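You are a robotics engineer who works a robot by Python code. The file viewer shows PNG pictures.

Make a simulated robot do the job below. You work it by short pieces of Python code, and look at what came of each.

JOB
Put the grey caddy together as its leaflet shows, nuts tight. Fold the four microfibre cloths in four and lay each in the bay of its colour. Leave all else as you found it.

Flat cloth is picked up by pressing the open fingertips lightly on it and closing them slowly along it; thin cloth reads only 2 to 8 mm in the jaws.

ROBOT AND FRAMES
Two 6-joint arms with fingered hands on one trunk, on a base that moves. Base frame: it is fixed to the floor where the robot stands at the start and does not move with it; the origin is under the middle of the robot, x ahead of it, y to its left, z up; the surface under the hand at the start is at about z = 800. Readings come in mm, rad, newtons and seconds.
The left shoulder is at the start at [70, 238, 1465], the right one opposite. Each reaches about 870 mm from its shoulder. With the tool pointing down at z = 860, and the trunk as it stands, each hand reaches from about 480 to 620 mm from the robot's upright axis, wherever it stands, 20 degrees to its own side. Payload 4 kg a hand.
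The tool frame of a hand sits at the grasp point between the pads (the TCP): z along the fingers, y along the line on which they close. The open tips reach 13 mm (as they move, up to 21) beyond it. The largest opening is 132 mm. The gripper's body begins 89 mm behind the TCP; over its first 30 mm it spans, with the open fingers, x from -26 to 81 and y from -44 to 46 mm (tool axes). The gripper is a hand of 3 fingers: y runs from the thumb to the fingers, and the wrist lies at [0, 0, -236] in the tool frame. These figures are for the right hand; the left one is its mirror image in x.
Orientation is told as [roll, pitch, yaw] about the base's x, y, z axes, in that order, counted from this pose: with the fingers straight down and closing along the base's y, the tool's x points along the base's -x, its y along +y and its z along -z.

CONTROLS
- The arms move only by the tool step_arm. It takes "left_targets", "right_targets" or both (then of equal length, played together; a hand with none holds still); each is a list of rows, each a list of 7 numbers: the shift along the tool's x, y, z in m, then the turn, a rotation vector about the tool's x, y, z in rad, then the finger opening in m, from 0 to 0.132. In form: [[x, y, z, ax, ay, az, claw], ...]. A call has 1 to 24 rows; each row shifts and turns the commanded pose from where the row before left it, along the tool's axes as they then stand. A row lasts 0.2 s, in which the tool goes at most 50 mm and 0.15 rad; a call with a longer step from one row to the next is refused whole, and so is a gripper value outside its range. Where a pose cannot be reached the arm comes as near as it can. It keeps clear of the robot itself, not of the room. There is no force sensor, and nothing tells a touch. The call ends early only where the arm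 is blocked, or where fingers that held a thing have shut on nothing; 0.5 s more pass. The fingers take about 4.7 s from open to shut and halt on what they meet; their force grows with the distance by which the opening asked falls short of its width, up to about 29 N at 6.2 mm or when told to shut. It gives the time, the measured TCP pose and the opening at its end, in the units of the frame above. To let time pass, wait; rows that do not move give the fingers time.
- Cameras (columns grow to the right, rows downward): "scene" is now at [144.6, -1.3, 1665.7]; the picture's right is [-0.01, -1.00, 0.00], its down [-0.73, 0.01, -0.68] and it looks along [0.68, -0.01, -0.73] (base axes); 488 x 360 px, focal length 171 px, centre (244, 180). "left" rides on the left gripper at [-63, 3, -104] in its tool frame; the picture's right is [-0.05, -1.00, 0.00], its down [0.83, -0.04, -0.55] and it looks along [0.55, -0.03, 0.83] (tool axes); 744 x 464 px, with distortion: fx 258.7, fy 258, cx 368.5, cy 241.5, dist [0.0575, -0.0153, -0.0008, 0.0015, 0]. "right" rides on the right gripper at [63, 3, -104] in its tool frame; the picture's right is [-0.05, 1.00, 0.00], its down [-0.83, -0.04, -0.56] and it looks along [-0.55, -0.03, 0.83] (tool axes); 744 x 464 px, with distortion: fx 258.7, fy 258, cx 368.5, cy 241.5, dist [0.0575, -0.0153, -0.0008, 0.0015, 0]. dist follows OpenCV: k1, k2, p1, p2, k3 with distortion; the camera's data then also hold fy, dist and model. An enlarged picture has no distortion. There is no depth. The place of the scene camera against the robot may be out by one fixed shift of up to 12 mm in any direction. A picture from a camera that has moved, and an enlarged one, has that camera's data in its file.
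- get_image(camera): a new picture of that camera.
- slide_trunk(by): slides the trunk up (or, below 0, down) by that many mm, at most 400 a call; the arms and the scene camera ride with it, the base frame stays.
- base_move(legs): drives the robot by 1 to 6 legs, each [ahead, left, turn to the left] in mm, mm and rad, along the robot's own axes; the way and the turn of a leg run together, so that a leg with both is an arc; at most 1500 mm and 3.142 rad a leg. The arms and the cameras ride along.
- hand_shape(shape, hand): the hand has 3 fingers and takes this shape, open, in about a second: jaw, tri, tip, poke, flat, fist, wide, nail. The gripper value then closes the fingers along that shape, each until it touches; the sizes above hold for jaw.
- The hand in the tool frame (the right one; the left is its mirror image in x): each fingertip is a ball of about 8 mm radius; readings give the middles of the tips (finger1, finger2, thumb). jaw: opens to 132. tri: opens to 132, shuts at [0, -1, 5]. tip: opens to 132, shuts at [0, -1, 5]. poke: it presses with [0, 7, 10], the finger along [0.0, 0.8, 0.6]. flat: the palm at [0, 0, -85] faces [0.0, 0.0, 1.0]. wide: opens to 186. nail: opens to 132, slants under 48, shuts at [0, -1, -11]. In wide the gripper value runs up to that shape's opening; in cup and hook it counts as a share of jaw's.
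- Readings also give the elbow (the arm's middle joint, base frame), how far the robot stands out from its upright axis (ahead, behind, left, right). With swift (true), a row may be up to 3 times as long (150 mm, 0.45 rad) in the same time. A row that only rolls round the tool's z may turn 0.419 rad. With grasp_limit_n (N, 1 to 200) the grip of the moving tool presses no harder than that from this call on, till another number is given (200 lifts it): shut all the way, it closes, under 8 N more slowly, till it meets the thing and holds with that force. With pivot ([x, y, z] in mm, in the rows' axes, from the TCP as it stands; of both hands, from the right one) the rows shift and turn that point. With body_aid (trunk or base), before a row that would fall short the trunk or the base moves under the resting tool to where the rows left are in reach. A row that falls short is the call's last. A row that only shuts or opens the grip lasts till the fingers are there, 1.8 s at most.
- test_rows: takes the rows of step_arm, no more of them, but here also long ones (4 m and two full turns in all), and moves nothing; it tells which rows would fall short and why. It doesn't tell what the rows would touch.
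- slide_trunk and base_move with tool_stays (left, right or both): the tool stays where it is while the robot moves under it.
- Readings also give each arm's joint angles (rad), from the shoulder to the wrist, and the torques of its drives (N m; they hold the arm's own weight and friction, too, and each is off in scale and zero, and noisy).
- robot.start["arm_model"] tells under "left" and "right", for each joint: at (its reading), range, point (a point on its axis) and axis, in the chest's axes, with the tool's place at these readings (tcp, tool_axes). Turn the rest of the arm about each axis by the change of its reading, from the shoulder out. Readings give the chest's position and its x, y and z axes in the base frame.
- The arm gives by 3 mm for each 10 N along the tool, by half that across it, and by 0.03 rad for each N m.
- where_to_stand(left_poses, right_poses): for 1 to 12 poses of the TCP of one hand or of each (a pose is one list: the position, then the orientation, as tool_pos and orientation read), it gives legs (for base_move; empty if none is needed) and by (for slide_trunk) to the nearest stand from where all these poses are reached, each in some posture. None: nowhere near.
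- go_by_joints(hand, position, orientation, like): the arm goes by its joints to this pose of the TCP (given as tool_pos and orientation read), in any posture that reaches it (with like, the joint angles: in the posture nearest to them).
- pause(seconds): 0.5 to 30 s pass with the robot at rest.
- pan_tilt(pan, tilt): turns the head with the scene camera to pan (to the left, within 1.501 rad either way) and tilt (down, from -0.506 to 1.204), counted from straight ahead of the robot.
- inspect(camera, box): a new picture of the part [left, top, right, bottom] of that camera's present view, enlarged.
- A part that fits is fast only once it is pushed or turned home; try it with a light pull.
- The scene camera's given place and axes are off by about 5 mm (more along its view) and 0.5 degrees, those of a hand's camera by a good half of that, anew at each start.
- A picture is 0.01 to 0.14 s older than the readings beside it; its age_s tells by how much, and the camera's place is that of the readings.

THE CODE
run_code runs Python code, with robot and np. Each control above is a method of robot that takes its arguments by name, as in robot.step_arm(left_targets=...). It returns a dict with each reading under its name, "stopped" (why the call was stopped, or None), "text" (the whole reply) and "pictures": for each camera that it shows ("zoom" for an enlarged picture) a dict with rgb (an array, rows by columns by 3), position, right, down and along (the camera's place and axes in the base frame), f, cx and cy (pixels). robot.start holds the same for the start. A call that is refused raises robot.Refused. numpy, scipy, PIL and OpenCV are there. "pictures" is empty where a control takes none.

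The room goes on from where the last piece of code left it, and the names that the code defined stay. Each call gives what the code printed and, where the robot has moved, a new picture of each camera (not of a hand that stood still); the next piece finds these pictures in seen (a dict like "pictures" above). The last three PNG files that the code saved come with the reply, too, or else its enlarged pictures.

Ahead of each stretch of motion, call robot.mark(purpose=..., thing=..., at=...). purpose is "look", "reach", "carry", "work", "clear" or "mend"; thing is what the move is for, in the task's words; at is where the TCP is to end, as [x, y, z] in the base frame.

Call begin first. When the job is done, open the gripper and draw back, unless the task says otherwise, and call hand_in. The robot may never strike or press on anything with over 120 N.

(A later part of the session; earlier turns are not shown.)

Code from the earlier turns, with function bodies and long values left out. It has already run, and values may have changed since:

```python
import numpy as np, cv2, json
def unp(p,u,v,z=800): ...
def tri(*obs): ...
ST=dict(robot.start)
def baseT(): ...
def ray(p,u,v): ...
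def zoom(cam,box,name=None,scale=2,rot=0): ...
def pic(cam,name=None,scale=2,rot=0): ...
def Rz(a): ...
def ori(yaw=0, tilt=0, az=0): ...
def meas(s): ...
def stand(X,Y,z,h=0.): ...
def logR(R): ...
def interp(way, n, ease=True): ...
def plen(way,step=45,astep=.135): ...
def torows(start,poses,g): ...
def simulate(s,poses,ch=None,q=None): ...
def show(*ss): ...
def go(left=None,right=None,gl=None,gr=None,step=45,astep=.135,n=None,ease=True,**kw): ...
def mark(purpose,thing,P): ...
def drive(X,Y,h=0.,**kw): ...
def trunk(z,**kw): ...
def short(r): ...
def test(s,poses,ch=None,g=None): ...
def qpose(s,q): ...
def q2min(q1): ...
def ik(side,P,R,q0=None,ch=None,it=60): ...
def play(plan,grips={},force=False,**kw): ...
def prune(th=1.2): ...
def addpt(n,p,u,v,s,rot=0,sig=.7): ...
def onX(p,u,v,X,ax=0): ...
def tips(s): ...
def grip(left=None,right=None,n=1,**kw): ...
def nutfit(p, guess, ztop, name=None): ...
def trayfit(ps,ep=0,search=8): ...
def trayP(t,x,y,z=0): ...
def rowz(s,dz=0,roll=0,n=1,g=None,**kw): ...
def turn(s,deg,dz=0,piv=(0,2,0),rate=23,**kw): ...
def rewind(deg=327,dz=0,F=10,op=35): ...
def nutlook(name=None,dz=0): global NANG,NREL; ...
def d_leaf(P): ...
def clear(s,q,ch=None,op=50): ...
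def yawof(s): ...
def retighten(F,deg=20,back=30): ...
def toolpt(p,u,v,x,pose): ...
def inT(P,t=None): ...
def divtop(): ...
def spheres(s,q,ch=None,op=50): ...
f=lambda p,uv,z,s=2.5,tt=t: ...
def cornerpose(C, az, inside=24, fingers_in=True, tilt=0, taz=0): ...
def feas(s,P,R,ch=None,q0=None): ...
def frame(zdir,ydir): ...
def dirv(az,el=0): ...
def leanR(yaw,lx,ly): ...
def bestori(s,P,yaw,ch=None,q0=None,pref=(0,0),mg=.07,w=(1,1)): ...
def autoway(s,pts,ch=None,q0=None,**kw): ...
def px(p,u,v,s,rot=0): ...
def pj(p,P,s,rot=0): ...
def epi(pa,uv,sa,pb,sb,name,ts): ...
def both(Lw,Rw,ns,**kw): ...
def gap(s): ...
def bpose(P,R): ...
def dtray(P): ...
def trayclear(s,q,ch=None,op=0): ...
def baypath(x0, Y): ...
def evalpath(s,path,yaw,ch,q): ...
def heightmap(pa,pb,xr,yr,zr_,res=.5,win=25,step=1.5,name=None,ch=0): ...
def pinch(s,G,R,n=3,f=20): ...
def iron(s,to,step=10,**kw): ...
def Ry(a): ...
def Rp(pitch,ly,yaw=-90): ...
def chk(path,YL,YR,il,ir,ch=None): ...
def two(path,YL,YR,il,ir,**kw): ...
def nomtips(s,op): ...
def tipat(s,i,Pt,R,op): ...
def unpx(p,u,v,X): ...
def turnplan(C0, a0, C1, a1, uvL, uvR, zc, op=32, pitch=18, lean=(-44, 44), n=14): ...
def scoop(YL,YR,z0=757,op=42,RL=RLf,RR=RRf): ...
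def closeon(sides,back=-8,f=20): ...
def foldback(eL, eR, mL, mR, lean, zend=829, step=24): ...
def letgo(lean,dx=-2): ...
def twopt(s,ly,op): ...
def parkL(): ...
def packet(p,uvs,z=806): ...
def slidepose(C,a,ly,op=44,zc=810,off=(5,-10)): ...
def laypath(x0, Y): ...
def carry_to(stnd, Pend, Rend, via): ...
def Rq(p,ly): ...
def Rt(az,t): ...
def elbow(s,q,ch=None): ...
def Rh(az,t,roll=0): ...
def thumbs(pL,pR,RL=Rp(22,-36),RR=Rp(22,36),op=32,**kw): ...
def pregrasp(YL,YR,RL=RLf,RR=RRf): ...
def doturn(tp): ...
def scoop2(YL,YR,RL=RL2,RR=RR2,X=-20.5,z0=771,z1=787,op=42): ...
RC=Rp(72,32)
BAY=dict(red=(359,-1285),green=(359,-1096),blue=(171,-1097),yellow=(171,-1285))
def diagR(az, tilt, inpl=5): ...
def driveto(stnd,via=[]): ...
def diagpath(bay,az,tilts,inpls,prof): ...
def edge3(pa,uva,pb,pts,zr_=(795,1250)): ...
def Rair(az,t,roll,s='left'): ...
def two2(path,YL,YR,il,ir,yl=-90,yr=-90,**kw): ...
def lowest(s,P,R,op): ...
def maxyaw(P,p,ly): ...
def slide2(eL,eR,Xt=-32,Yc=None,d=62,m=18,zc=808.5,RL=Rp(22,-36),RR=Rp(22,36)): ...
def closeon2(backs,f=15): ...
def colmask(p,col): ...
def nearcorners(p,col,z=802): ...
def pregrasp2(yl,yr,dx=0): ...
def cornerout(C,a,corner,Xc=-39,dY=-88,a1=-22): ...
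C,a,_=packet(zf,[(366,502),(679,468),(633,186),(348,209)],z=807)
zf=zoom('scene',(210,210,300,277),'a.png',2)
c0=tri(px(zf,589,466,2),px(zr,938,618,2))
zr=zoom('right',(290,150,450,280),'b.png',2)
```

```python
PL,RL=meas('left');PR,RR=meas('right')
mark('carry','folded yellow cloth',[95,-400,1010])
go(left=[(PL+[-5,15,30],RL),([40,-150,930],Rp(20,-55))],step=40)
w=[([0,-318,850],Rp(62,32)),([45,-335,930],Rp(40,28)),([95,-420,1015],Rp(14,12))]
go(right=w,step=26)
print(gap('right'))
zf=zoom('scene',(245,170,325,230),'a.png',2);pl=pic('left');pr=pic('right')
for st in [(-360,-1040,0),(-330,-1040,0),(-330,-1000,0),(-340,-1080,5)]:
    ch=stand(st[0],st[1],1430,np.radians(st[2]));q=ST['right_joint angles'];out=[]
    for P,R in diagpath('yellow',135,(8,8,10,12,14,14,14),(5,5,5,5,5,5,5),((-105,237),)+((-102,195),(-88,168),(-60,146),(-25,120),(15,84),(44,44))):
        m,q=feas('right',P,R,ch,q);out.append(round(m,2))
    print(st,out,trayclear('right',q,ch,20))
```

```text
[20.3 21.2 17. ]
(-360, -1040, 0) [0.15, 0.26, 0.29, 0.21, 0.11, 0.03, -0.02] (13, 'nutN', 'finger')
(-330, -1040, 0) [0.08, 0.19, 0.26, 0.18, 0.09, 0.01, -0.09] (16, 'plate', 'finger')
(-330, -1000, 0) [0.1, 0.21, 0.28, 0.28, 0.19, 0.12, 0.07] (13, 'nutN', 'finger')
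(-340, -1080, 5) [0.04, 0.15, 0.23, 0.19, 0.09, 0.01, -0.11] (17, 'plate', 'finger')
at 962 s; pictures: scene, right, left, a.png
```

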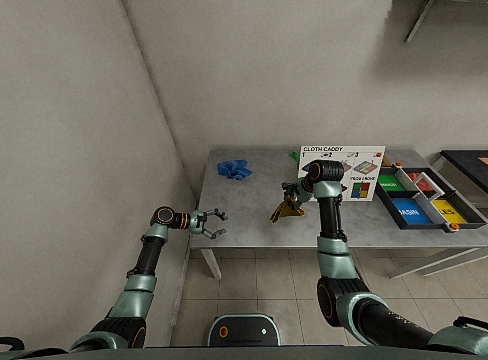

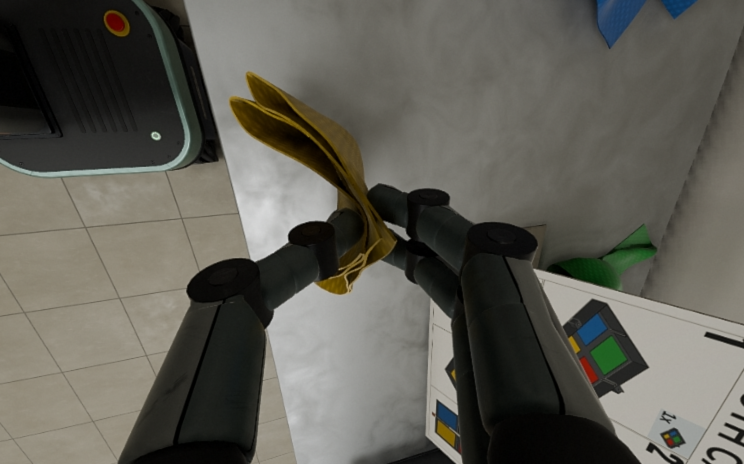

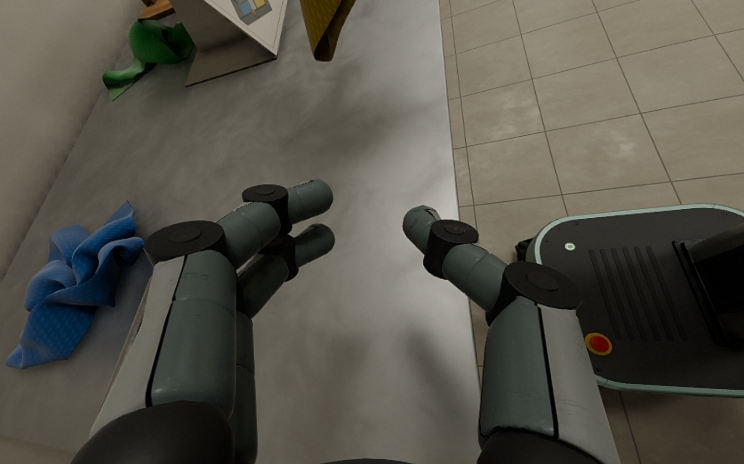

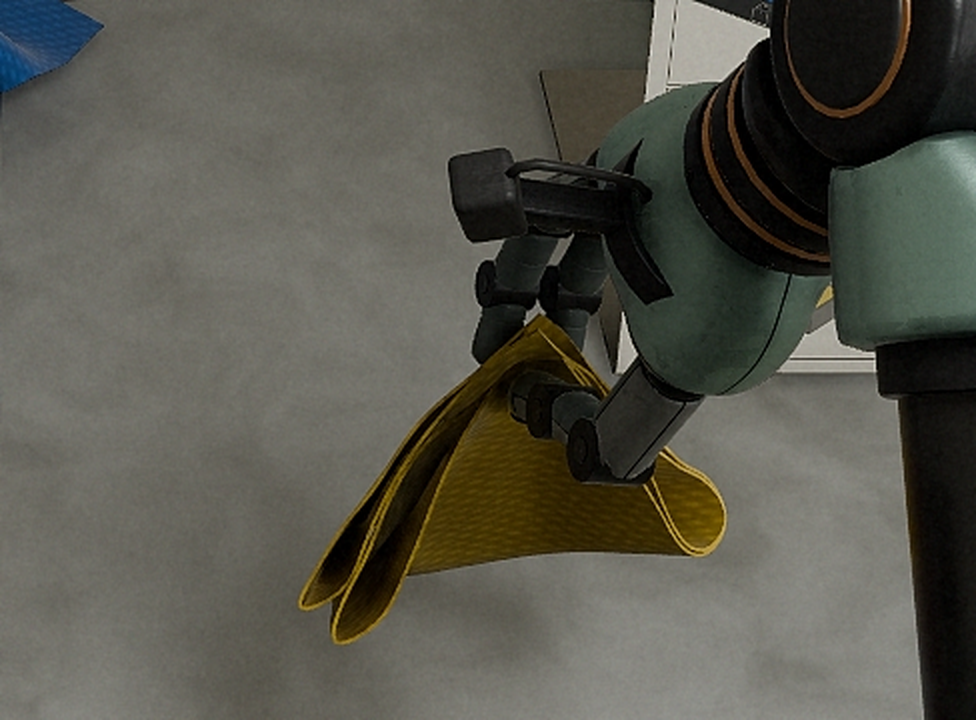

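```python
stY=(-335,-990,0.)
c=np.array(BAY['yellow'],float);Pend=np.r_[c+dirv(135)[:2]*-100,1075];Rend=diagR(135,14,5)
print(feas('right',Pend,Rend,stand(stY[0],stY[1],1430,0),ST['right_joint angles'])[0])
mark('carry','folded yellow cloth',Pend)
trunk(1430)
Pb,Rb=bpose(Pend-[stY[0],stY[1],0],Rend);print(Pb)
w=[([105,-520,1070],ori(-20,14,-10)),(Pb,Rb)]
wm,mm,qs=simulate('right',interp([meas('right')]+w,16));print(wm,mm,clear('right',qs[-1]))
go(right=w,left=[parkL()],step=30,astep=.12)
driveto(stY,[(-441,-990,0.)])
show();print(gap('right'))
zf=zoom('scene',(280,195,380,270),'a.png',2);pr=pic('right','b.png',2)
```

```text
0.07155084859605632
[ 136.4 -601.9 1075. ]
0.005817277886368042 0.037870406367746856 leaflet 198 (finger) wall 522 (finger)
base [ -336.7 -1008.6     0. ]
left [  49.3 -760.  1015.2] rpy [   1.9   12.  -170. ] grip 31.5 q [-0.16, 0.07, 2.28, 0.07, -1.9, -1.35]
right [  242.  -1375.4  1076.2] rpy [-13.9   4.8  43.9] grip 4.6 q [0.55, 0.21, 1.53, -0.04, -1.96, -2.46]
[20.3 21.2 17. ]
at 974 s; pictures: scene, right, left, a.png, b.png
```

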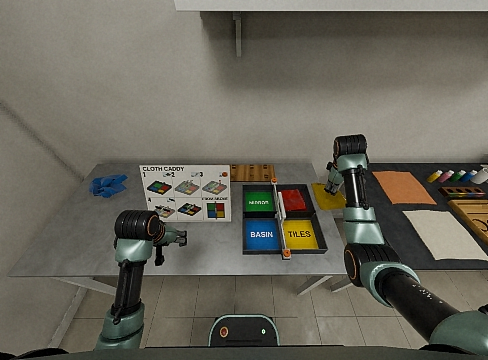

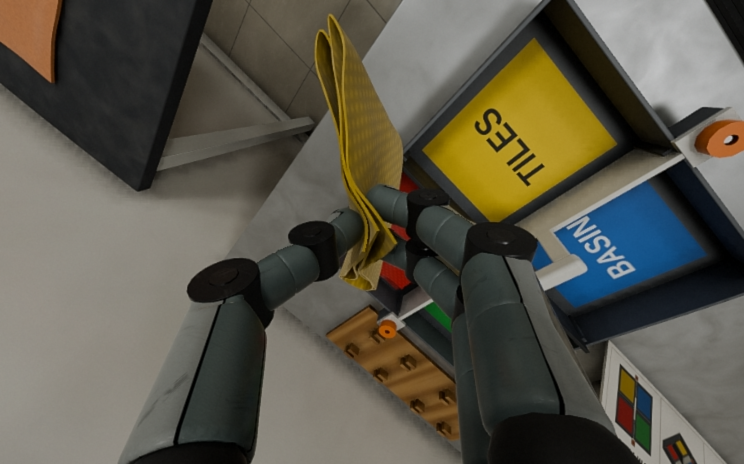

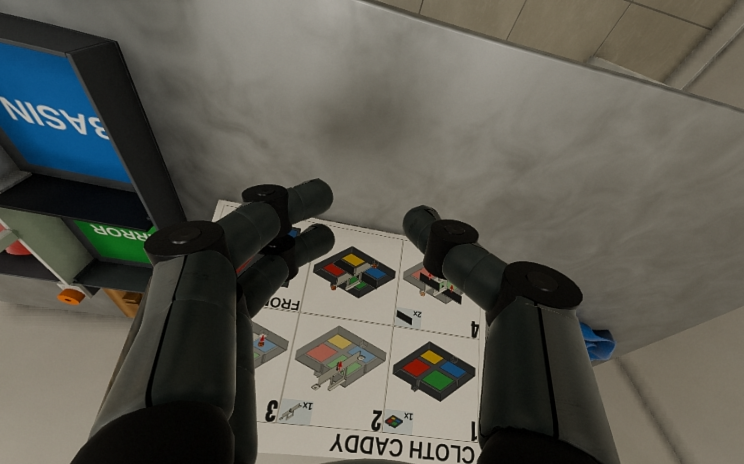

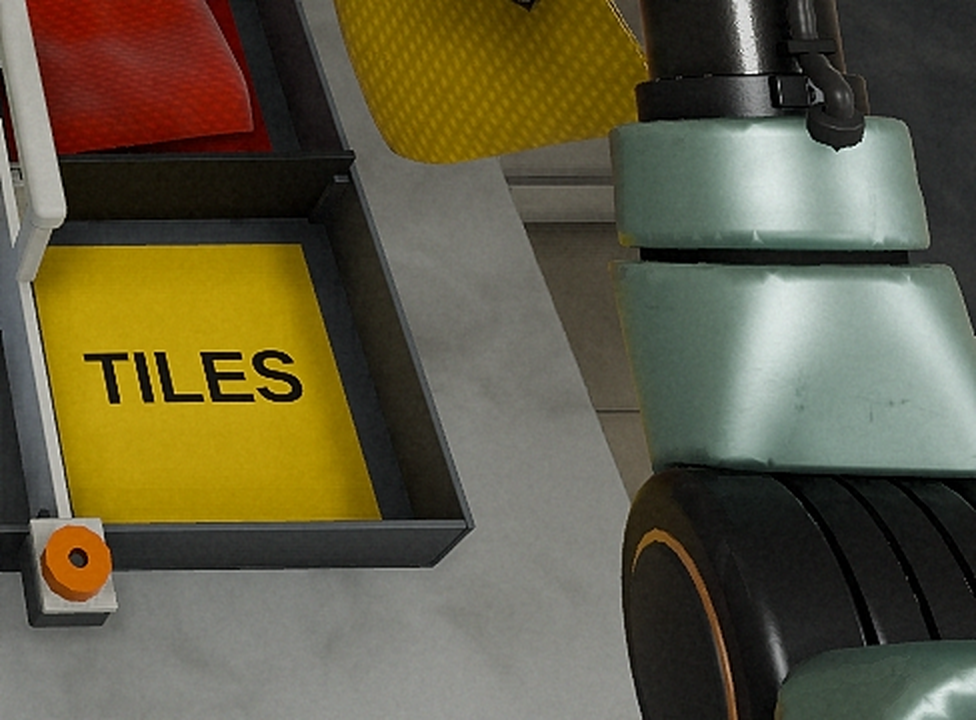

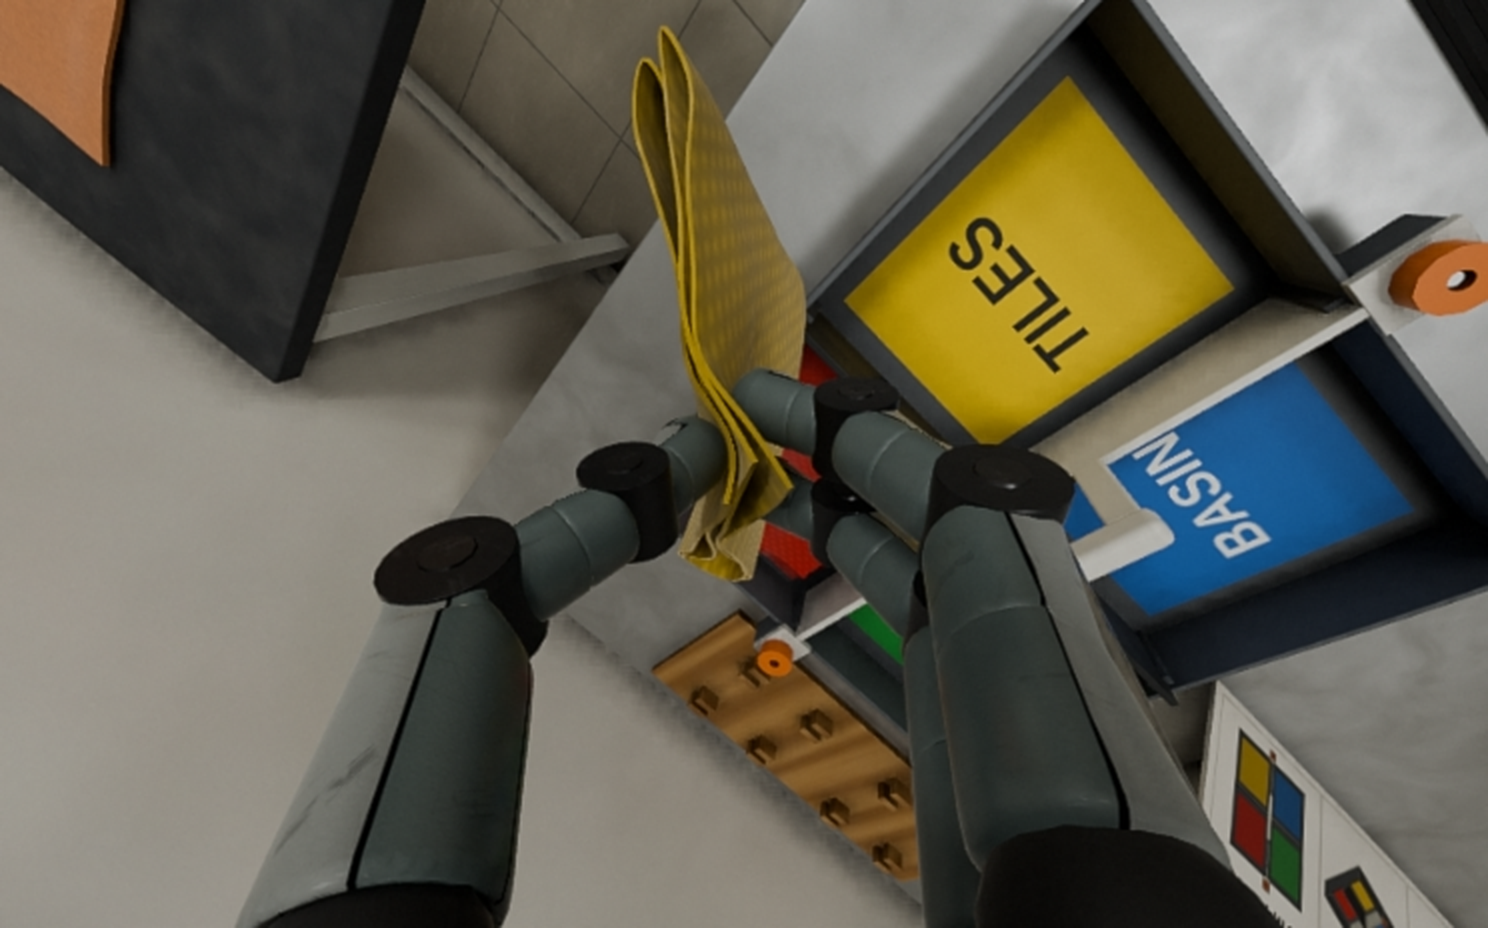

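```python
Q=np.array([unp(*px(pr,*uv,2),805) for uv in[(845,300),(1068,76),(1233,290)]]);print(Q,(Q[0]+Q[2])/2)
P0,R0=meas('right')
b=edge3(zf,(415,162),pr,[(760,215),(800,280),(806,320),(800,370)]);print(b,b[0]-P0)
for uv in[(665,28),(645,58)]: o,d=ray(*px(pr,*uv,2));print([np.round(o+d*t-P0).tolist() for t in(150,170,190)])
print(tri(px(pr,665,28,2),px(zf,648,68,2)))
```

```text
[[  245.9 -1358.9   805. ]
 [   97.3 -1360.    805. ]
 [   97.1 -1210.7   805. ]] [  171.5 -1284.8   805. ]
(array([  239.7, -1389.4,   898.7]), 0.3) [  -2.3  -14.  -177.5]
[[-45.0, -71.0, -37.0], [-44.0, -78.0, -56.0], [-42.0, -86.0, -74.0]]
[[-39.0, -71.0, -36.0], [-36.0, -79.0, -55.0], [-33.0, -86.0, -73.0]]
(array([  200.8, -1439.6,  1035.3]), [8.7, 8.7])
at 974 s; pictures: none, as the robot has not moved
```

```python
prof=((-100,215),(-88,186),(-62,160),(-28,130),(10,90),(44,42))
W=diagpath('yellow',135,(12,12,12,12,12,11),(1,0,0,0,0,0),prof)
wm,mm,qs=simulate('right',interp([meas('right')]+W,16));print(wm,mm,[trayclear('right',q,None,20) for q in qs[-4:]])
print(test('right',interp([meas('right')]+W,16)))
mark('carry','folded yellow cloth into the yellow bay',W[-1][0])
go(right=W[:4],step=22)
zf=zoom('scene',(275,200,355,260),'a.png',2);pr=pic('right','b.png',2)
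```

```text
0.0016088867060361995 0.09021824429912328 [(50, 'plate', 'finger'), (35, 'plate', 'finger'), (22, 'plate', 'finger'), (15, 'nutN', 'finger')]
None
at 980 s; pictures: scene, right, a.png, b.png
```

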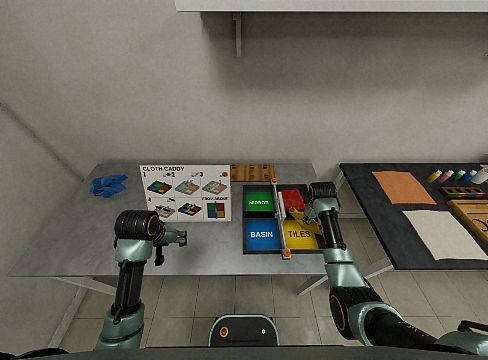

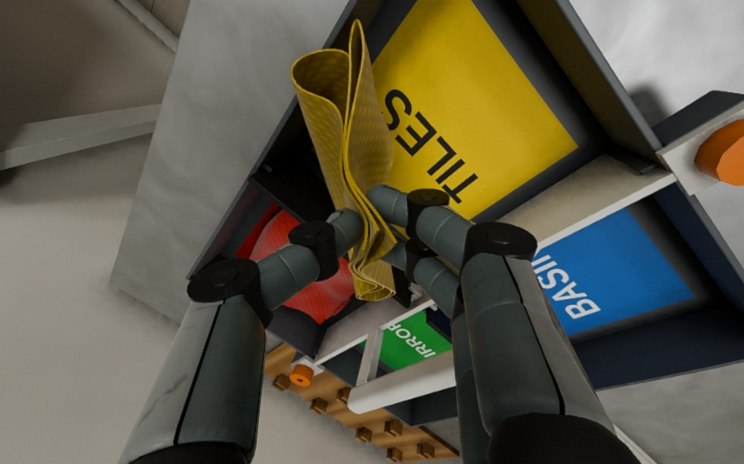

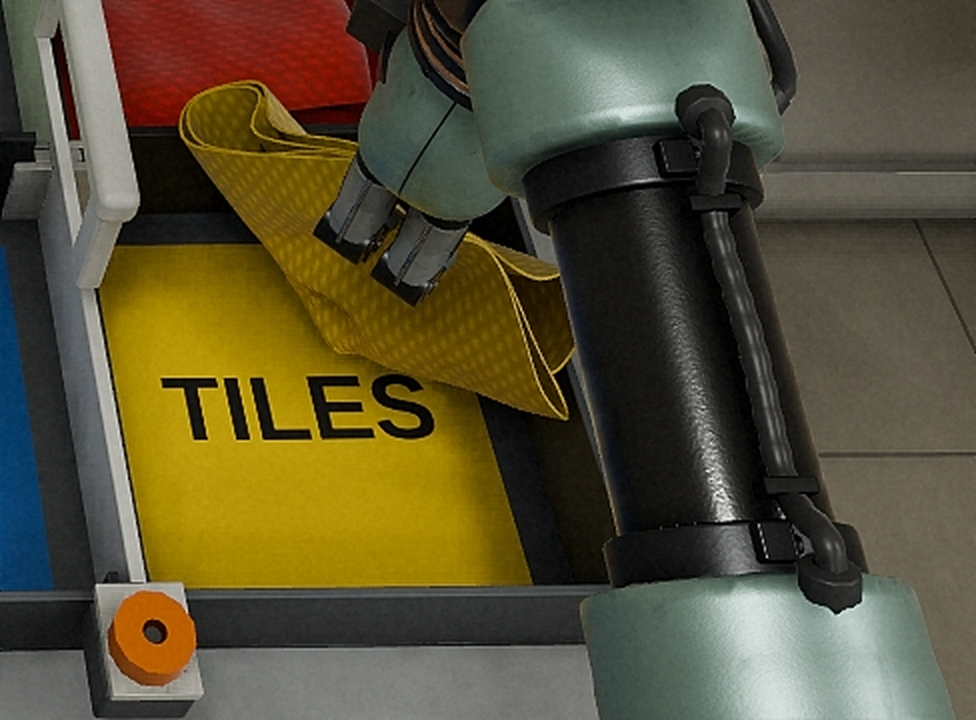

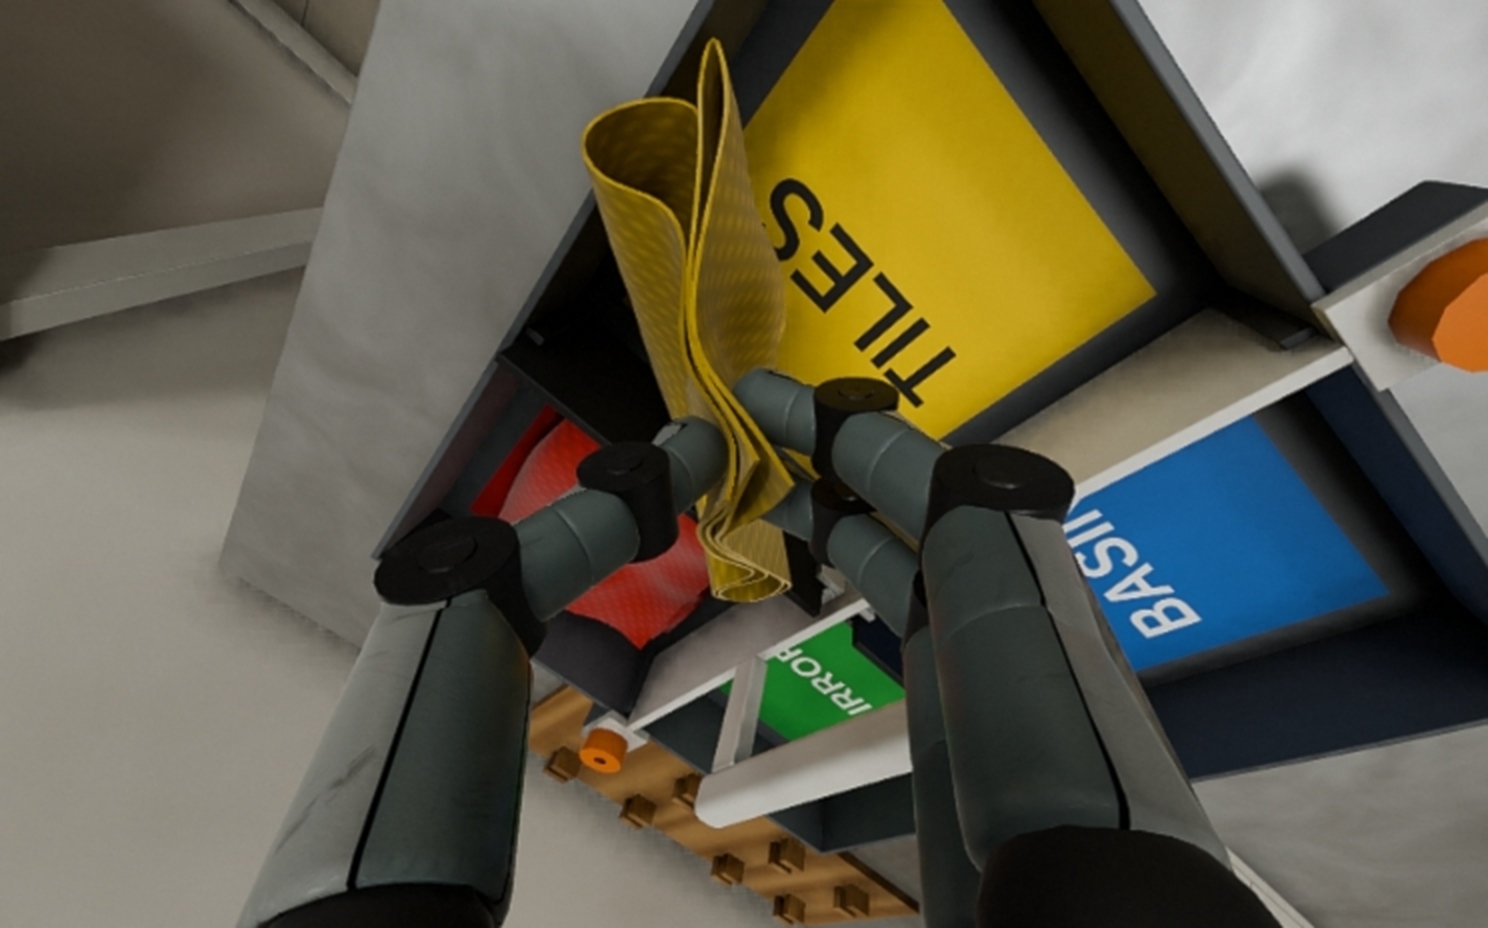

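```python
print(unp(*px(zf,340,350,2),807))
go(right=W[4:],step=18)
show('right');print(gap('right'))
zf=zoom('scene',(270,200,350,260),'a.png',2);pr=pic('right','b.png',2)
```

```text
[  194.7 -1307.1   807. ]
right [  140.3 -1254.2   847.5] rpy [-11.2   0.   44.9] grip 4.6 q [0.09, -0.06, 1.47, -0.2, -1.42, -2.34]
[20.1 20.3 16.4]
at 985 s; pictures: scene, right, a.png, b.png
```

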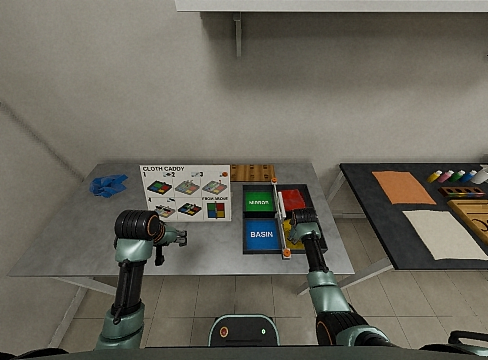

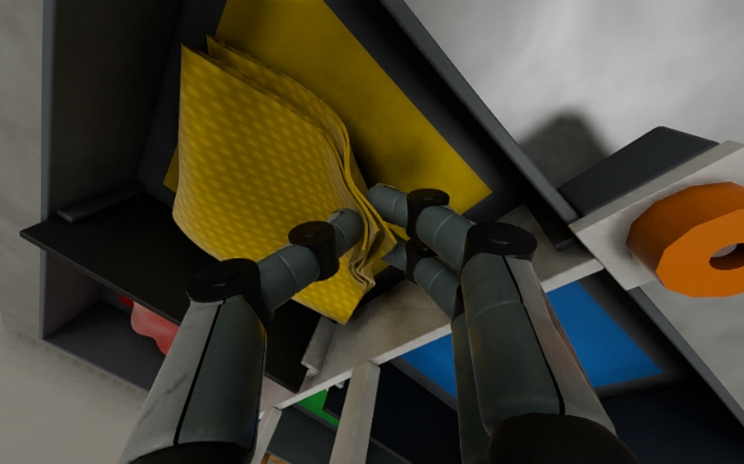

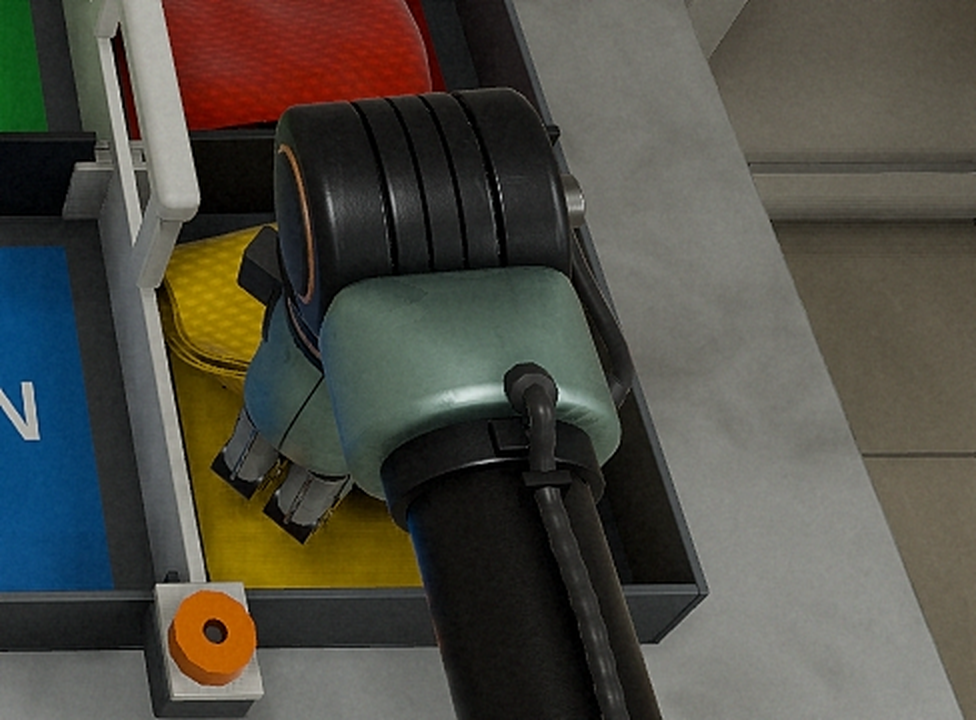

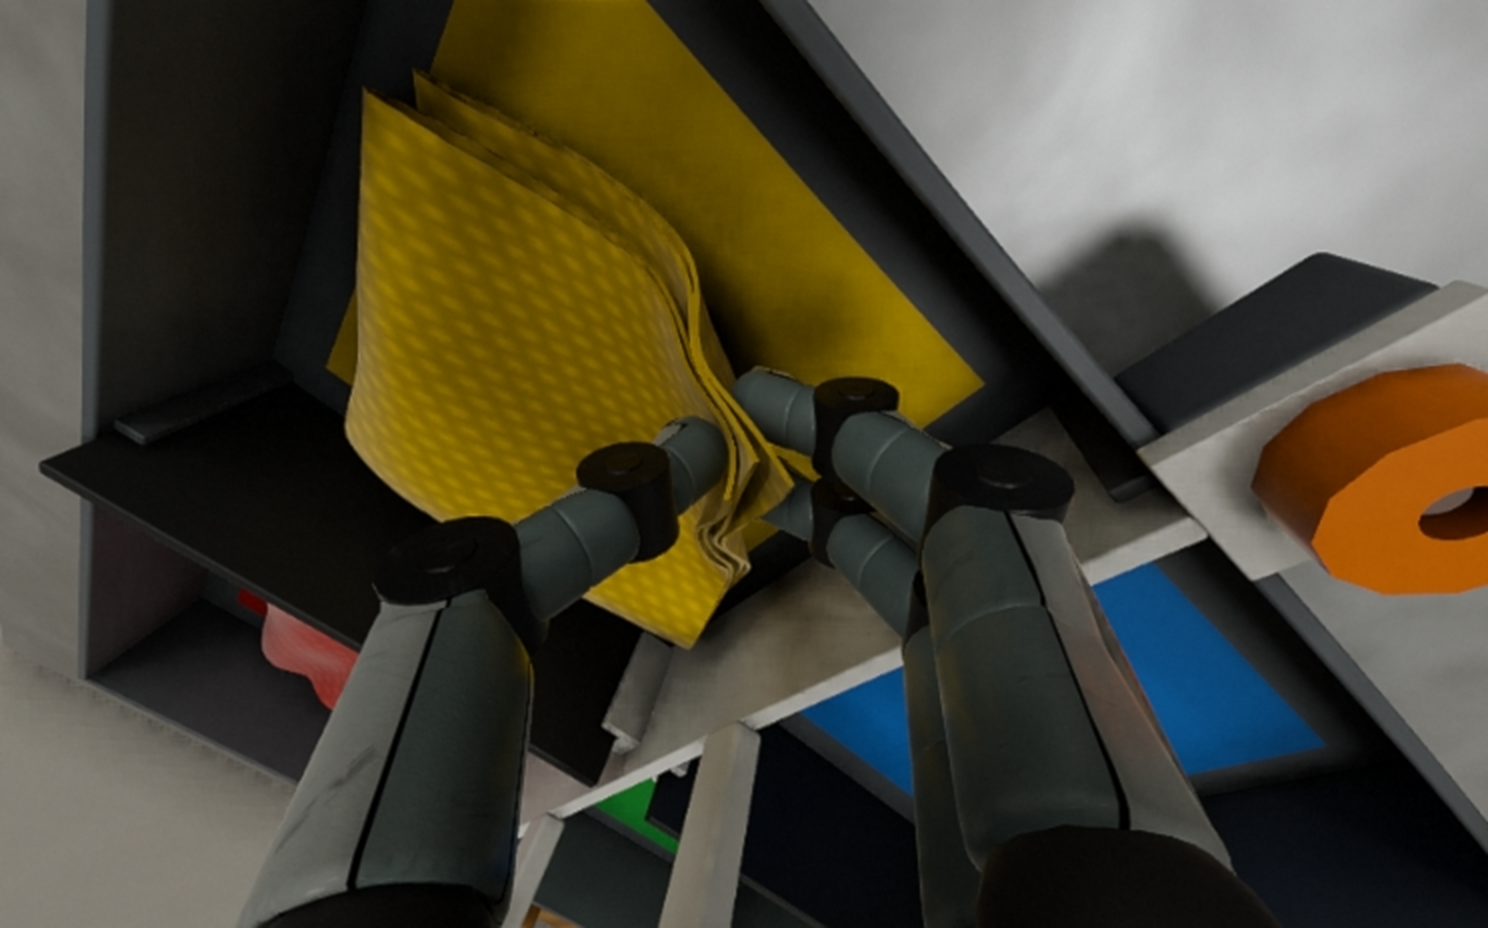

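```python
for uv,z in[((363,88),818),((413,68),808),((345,430),815),((692,647),818)]: print(unp(*px(pr,*uv,2),z))
P0,R0=meas('right')
for d,t in(((-14,2,2),5),((-14,2,6),5),((-14,2,2),0),((-18,0,4),2)):
    m,q=feas('right',P0+d,diagR(135,t,0),None,ST['right_joint angles']);print(d,t,round(m,2),trayclear('right',q,None,20))
```

```text
[  148.1 -1363.4   818. ]
[  141.  -1361.5   808. ]
[  253.3 -1341.7   815. ]
[  235.9 -1196.7   818. ]
(-14, 2, 2) 5 0.14 (8, 'nearwall', 'finger')
(-14, 2, 6) 5 0.14 (10, 'nearwall', 'finger')
(-14, 2, 2) 0 0.18 (10, 'nearwall', 'finger')
(-18, 0, 4) 2 0.17 (8, 'nearwall', 'finger')
at 985 s; pictures: none, as the robot has not moved
```

```python
R1=diagR(135,-2,0);P1=P0+[-20,-5,3]
m,q=feas('right',P1,R1,None,ST['right_joint angles']);print(round(m,2),trayclear('right',q,None,5),trayclear('right',q,None,20))
go(right=[(P1,R1)],n=4)
pr=pic('right','b.png',2);zf=zoom('scene',(270,200,350,260),'a.png',2)
```

```text
0.21 (10, 'nearwall', 'finger') (8, 'nearwall', 'finger')
at 987 s; pictures: scene, right, b.png, a.png
```

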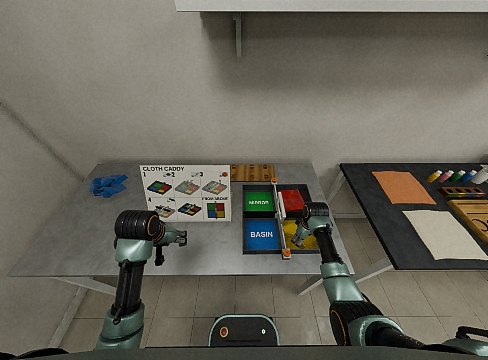

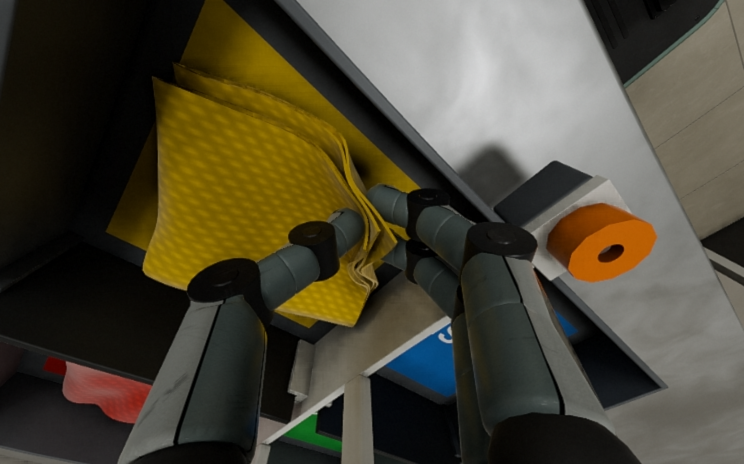

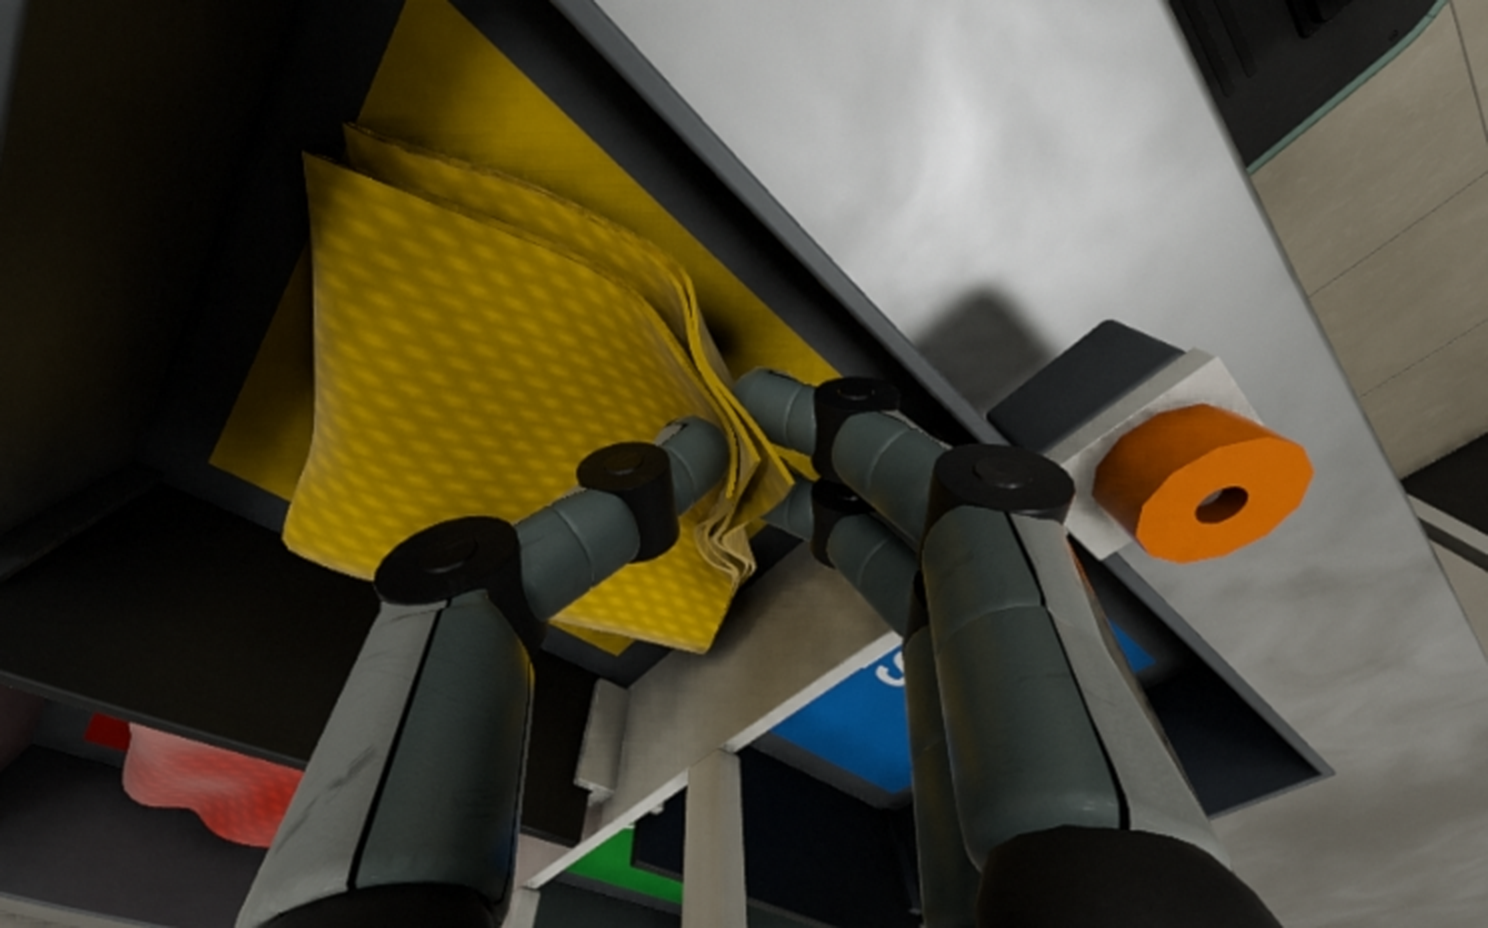

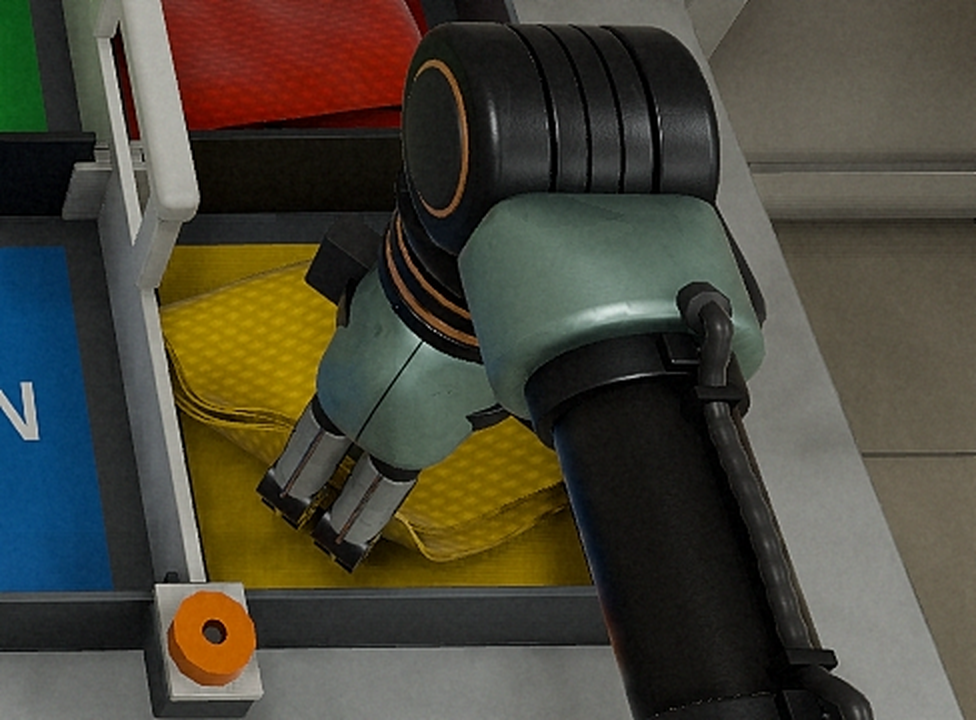

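```python
R2=diagR(113,-2,0);P2=np.array([126,-1245,849.])
m,q=feas('right',P2,R2,None,ST['right_joint angles']);print(round(m,2),trayclear('right',q,None,5),trayclear('right',q,None,20))
go(right=[(P2,R2)],n=5)
pr=pic('right','b.png',2);zf=zoom('scene',(270,200,350,260),'a.png',2)
```

```text
0.18 (14, 'plate', 'finger') (9, 'plate', 'finger')
at 989 s; pictures: scene, right, b.png, a.png
```

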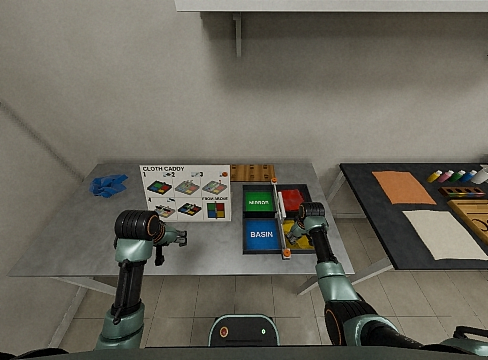

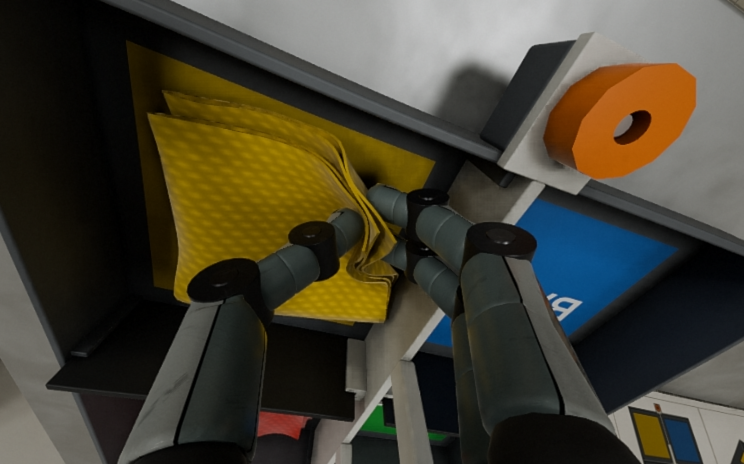

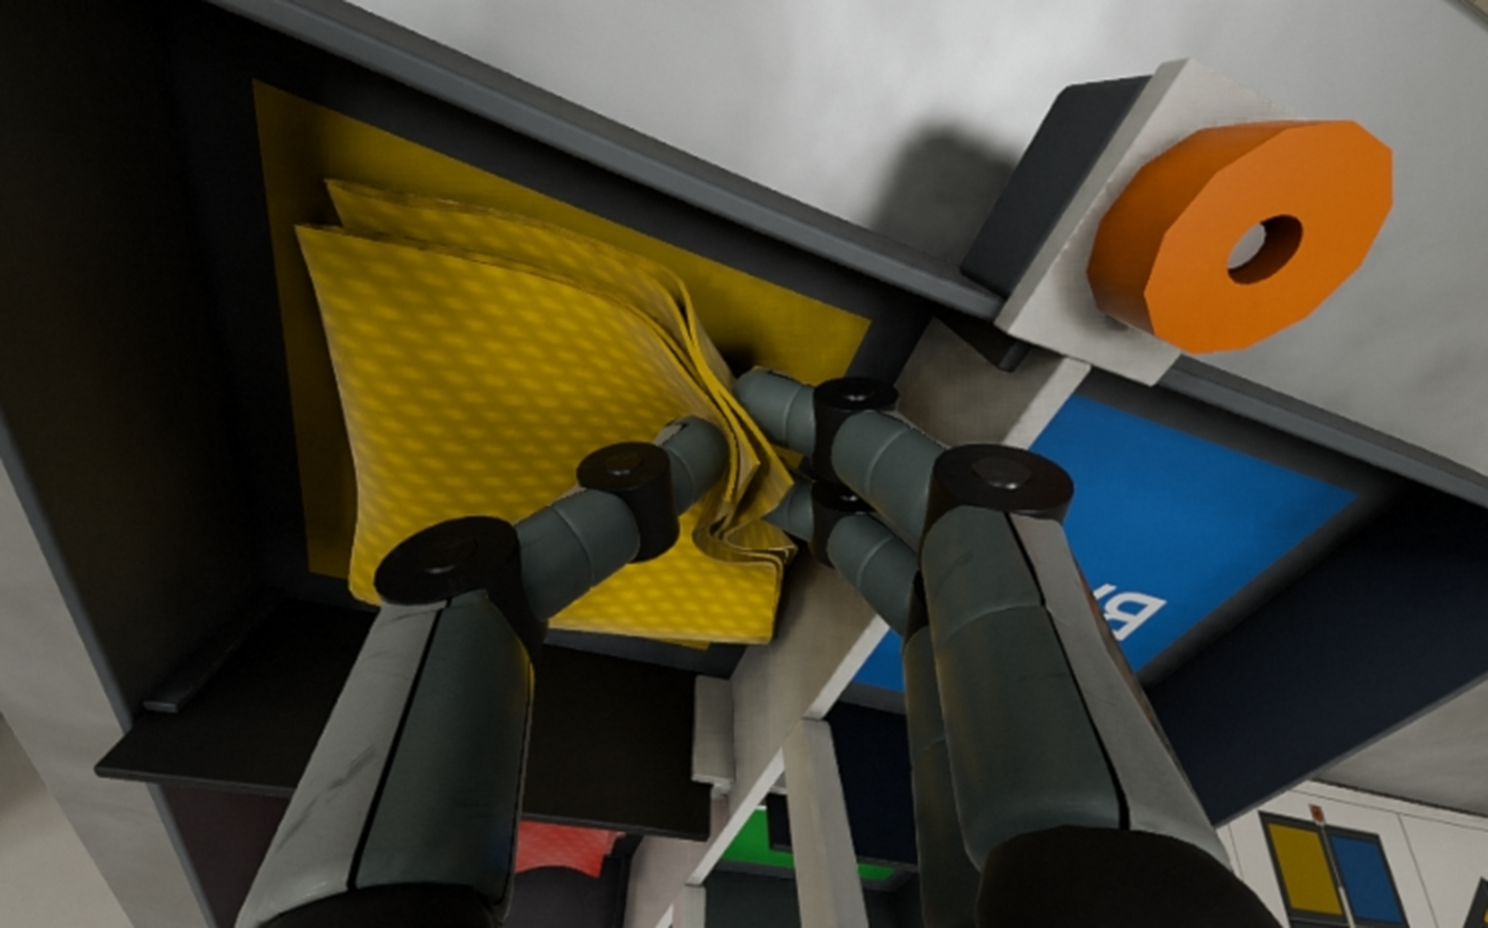

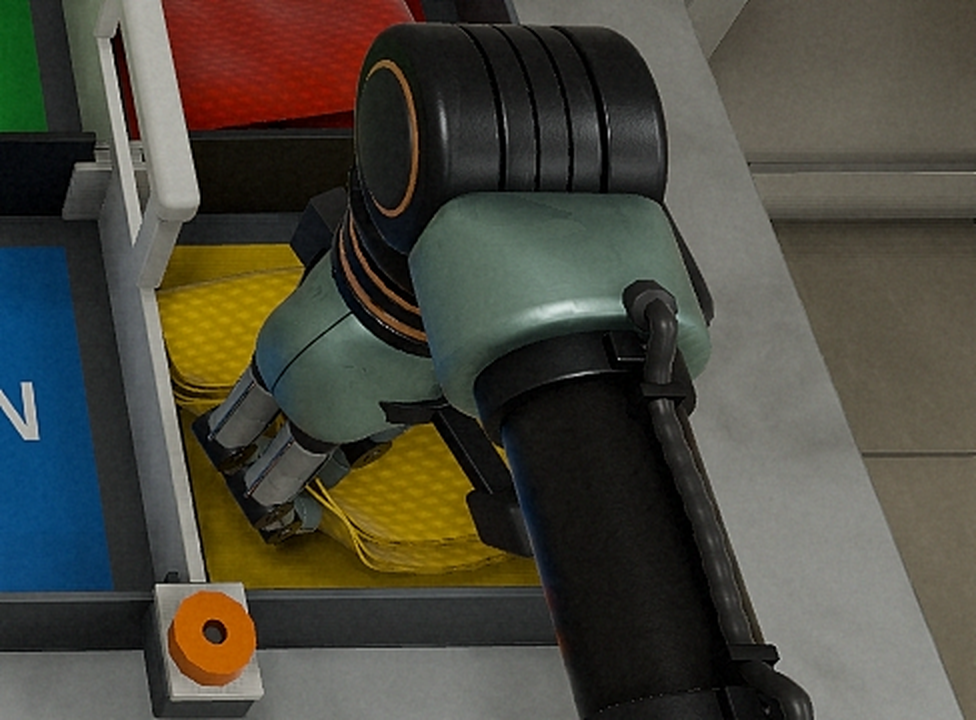

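```python
P3=P2+[1,-9,-1]
go(right=[(P3,R2)],n=2)
mark('clear','yellow cloth',P3+[0,0,120])
go(right=[(P3+[-1,1,2],R2)],n=3,gr=[10,16,20])
w=[(P3+[-8,9,13],R2),(P3+[-18,20,38],R2),(P3+[-25,-10,115],diagR(113,8,-6))]
for P,R in w: m,q=feas('right',P,R,None,ST['right_joint angles']);print(round(m,2),trayclear('right',q,None,20))
go(right=w,step=20)
pr=pic('right','b.png',2);zf=zoom('scene',(270,200,350,260),'a.png',2)
```

```text
0.18 (13, 'nearwall', 'finger')
0.15 (13, 'nutN', 'finger')
0.15 (82, 'nutN', 'finger')
at 993 s; pictures: scene, right, b.png, a.png
```

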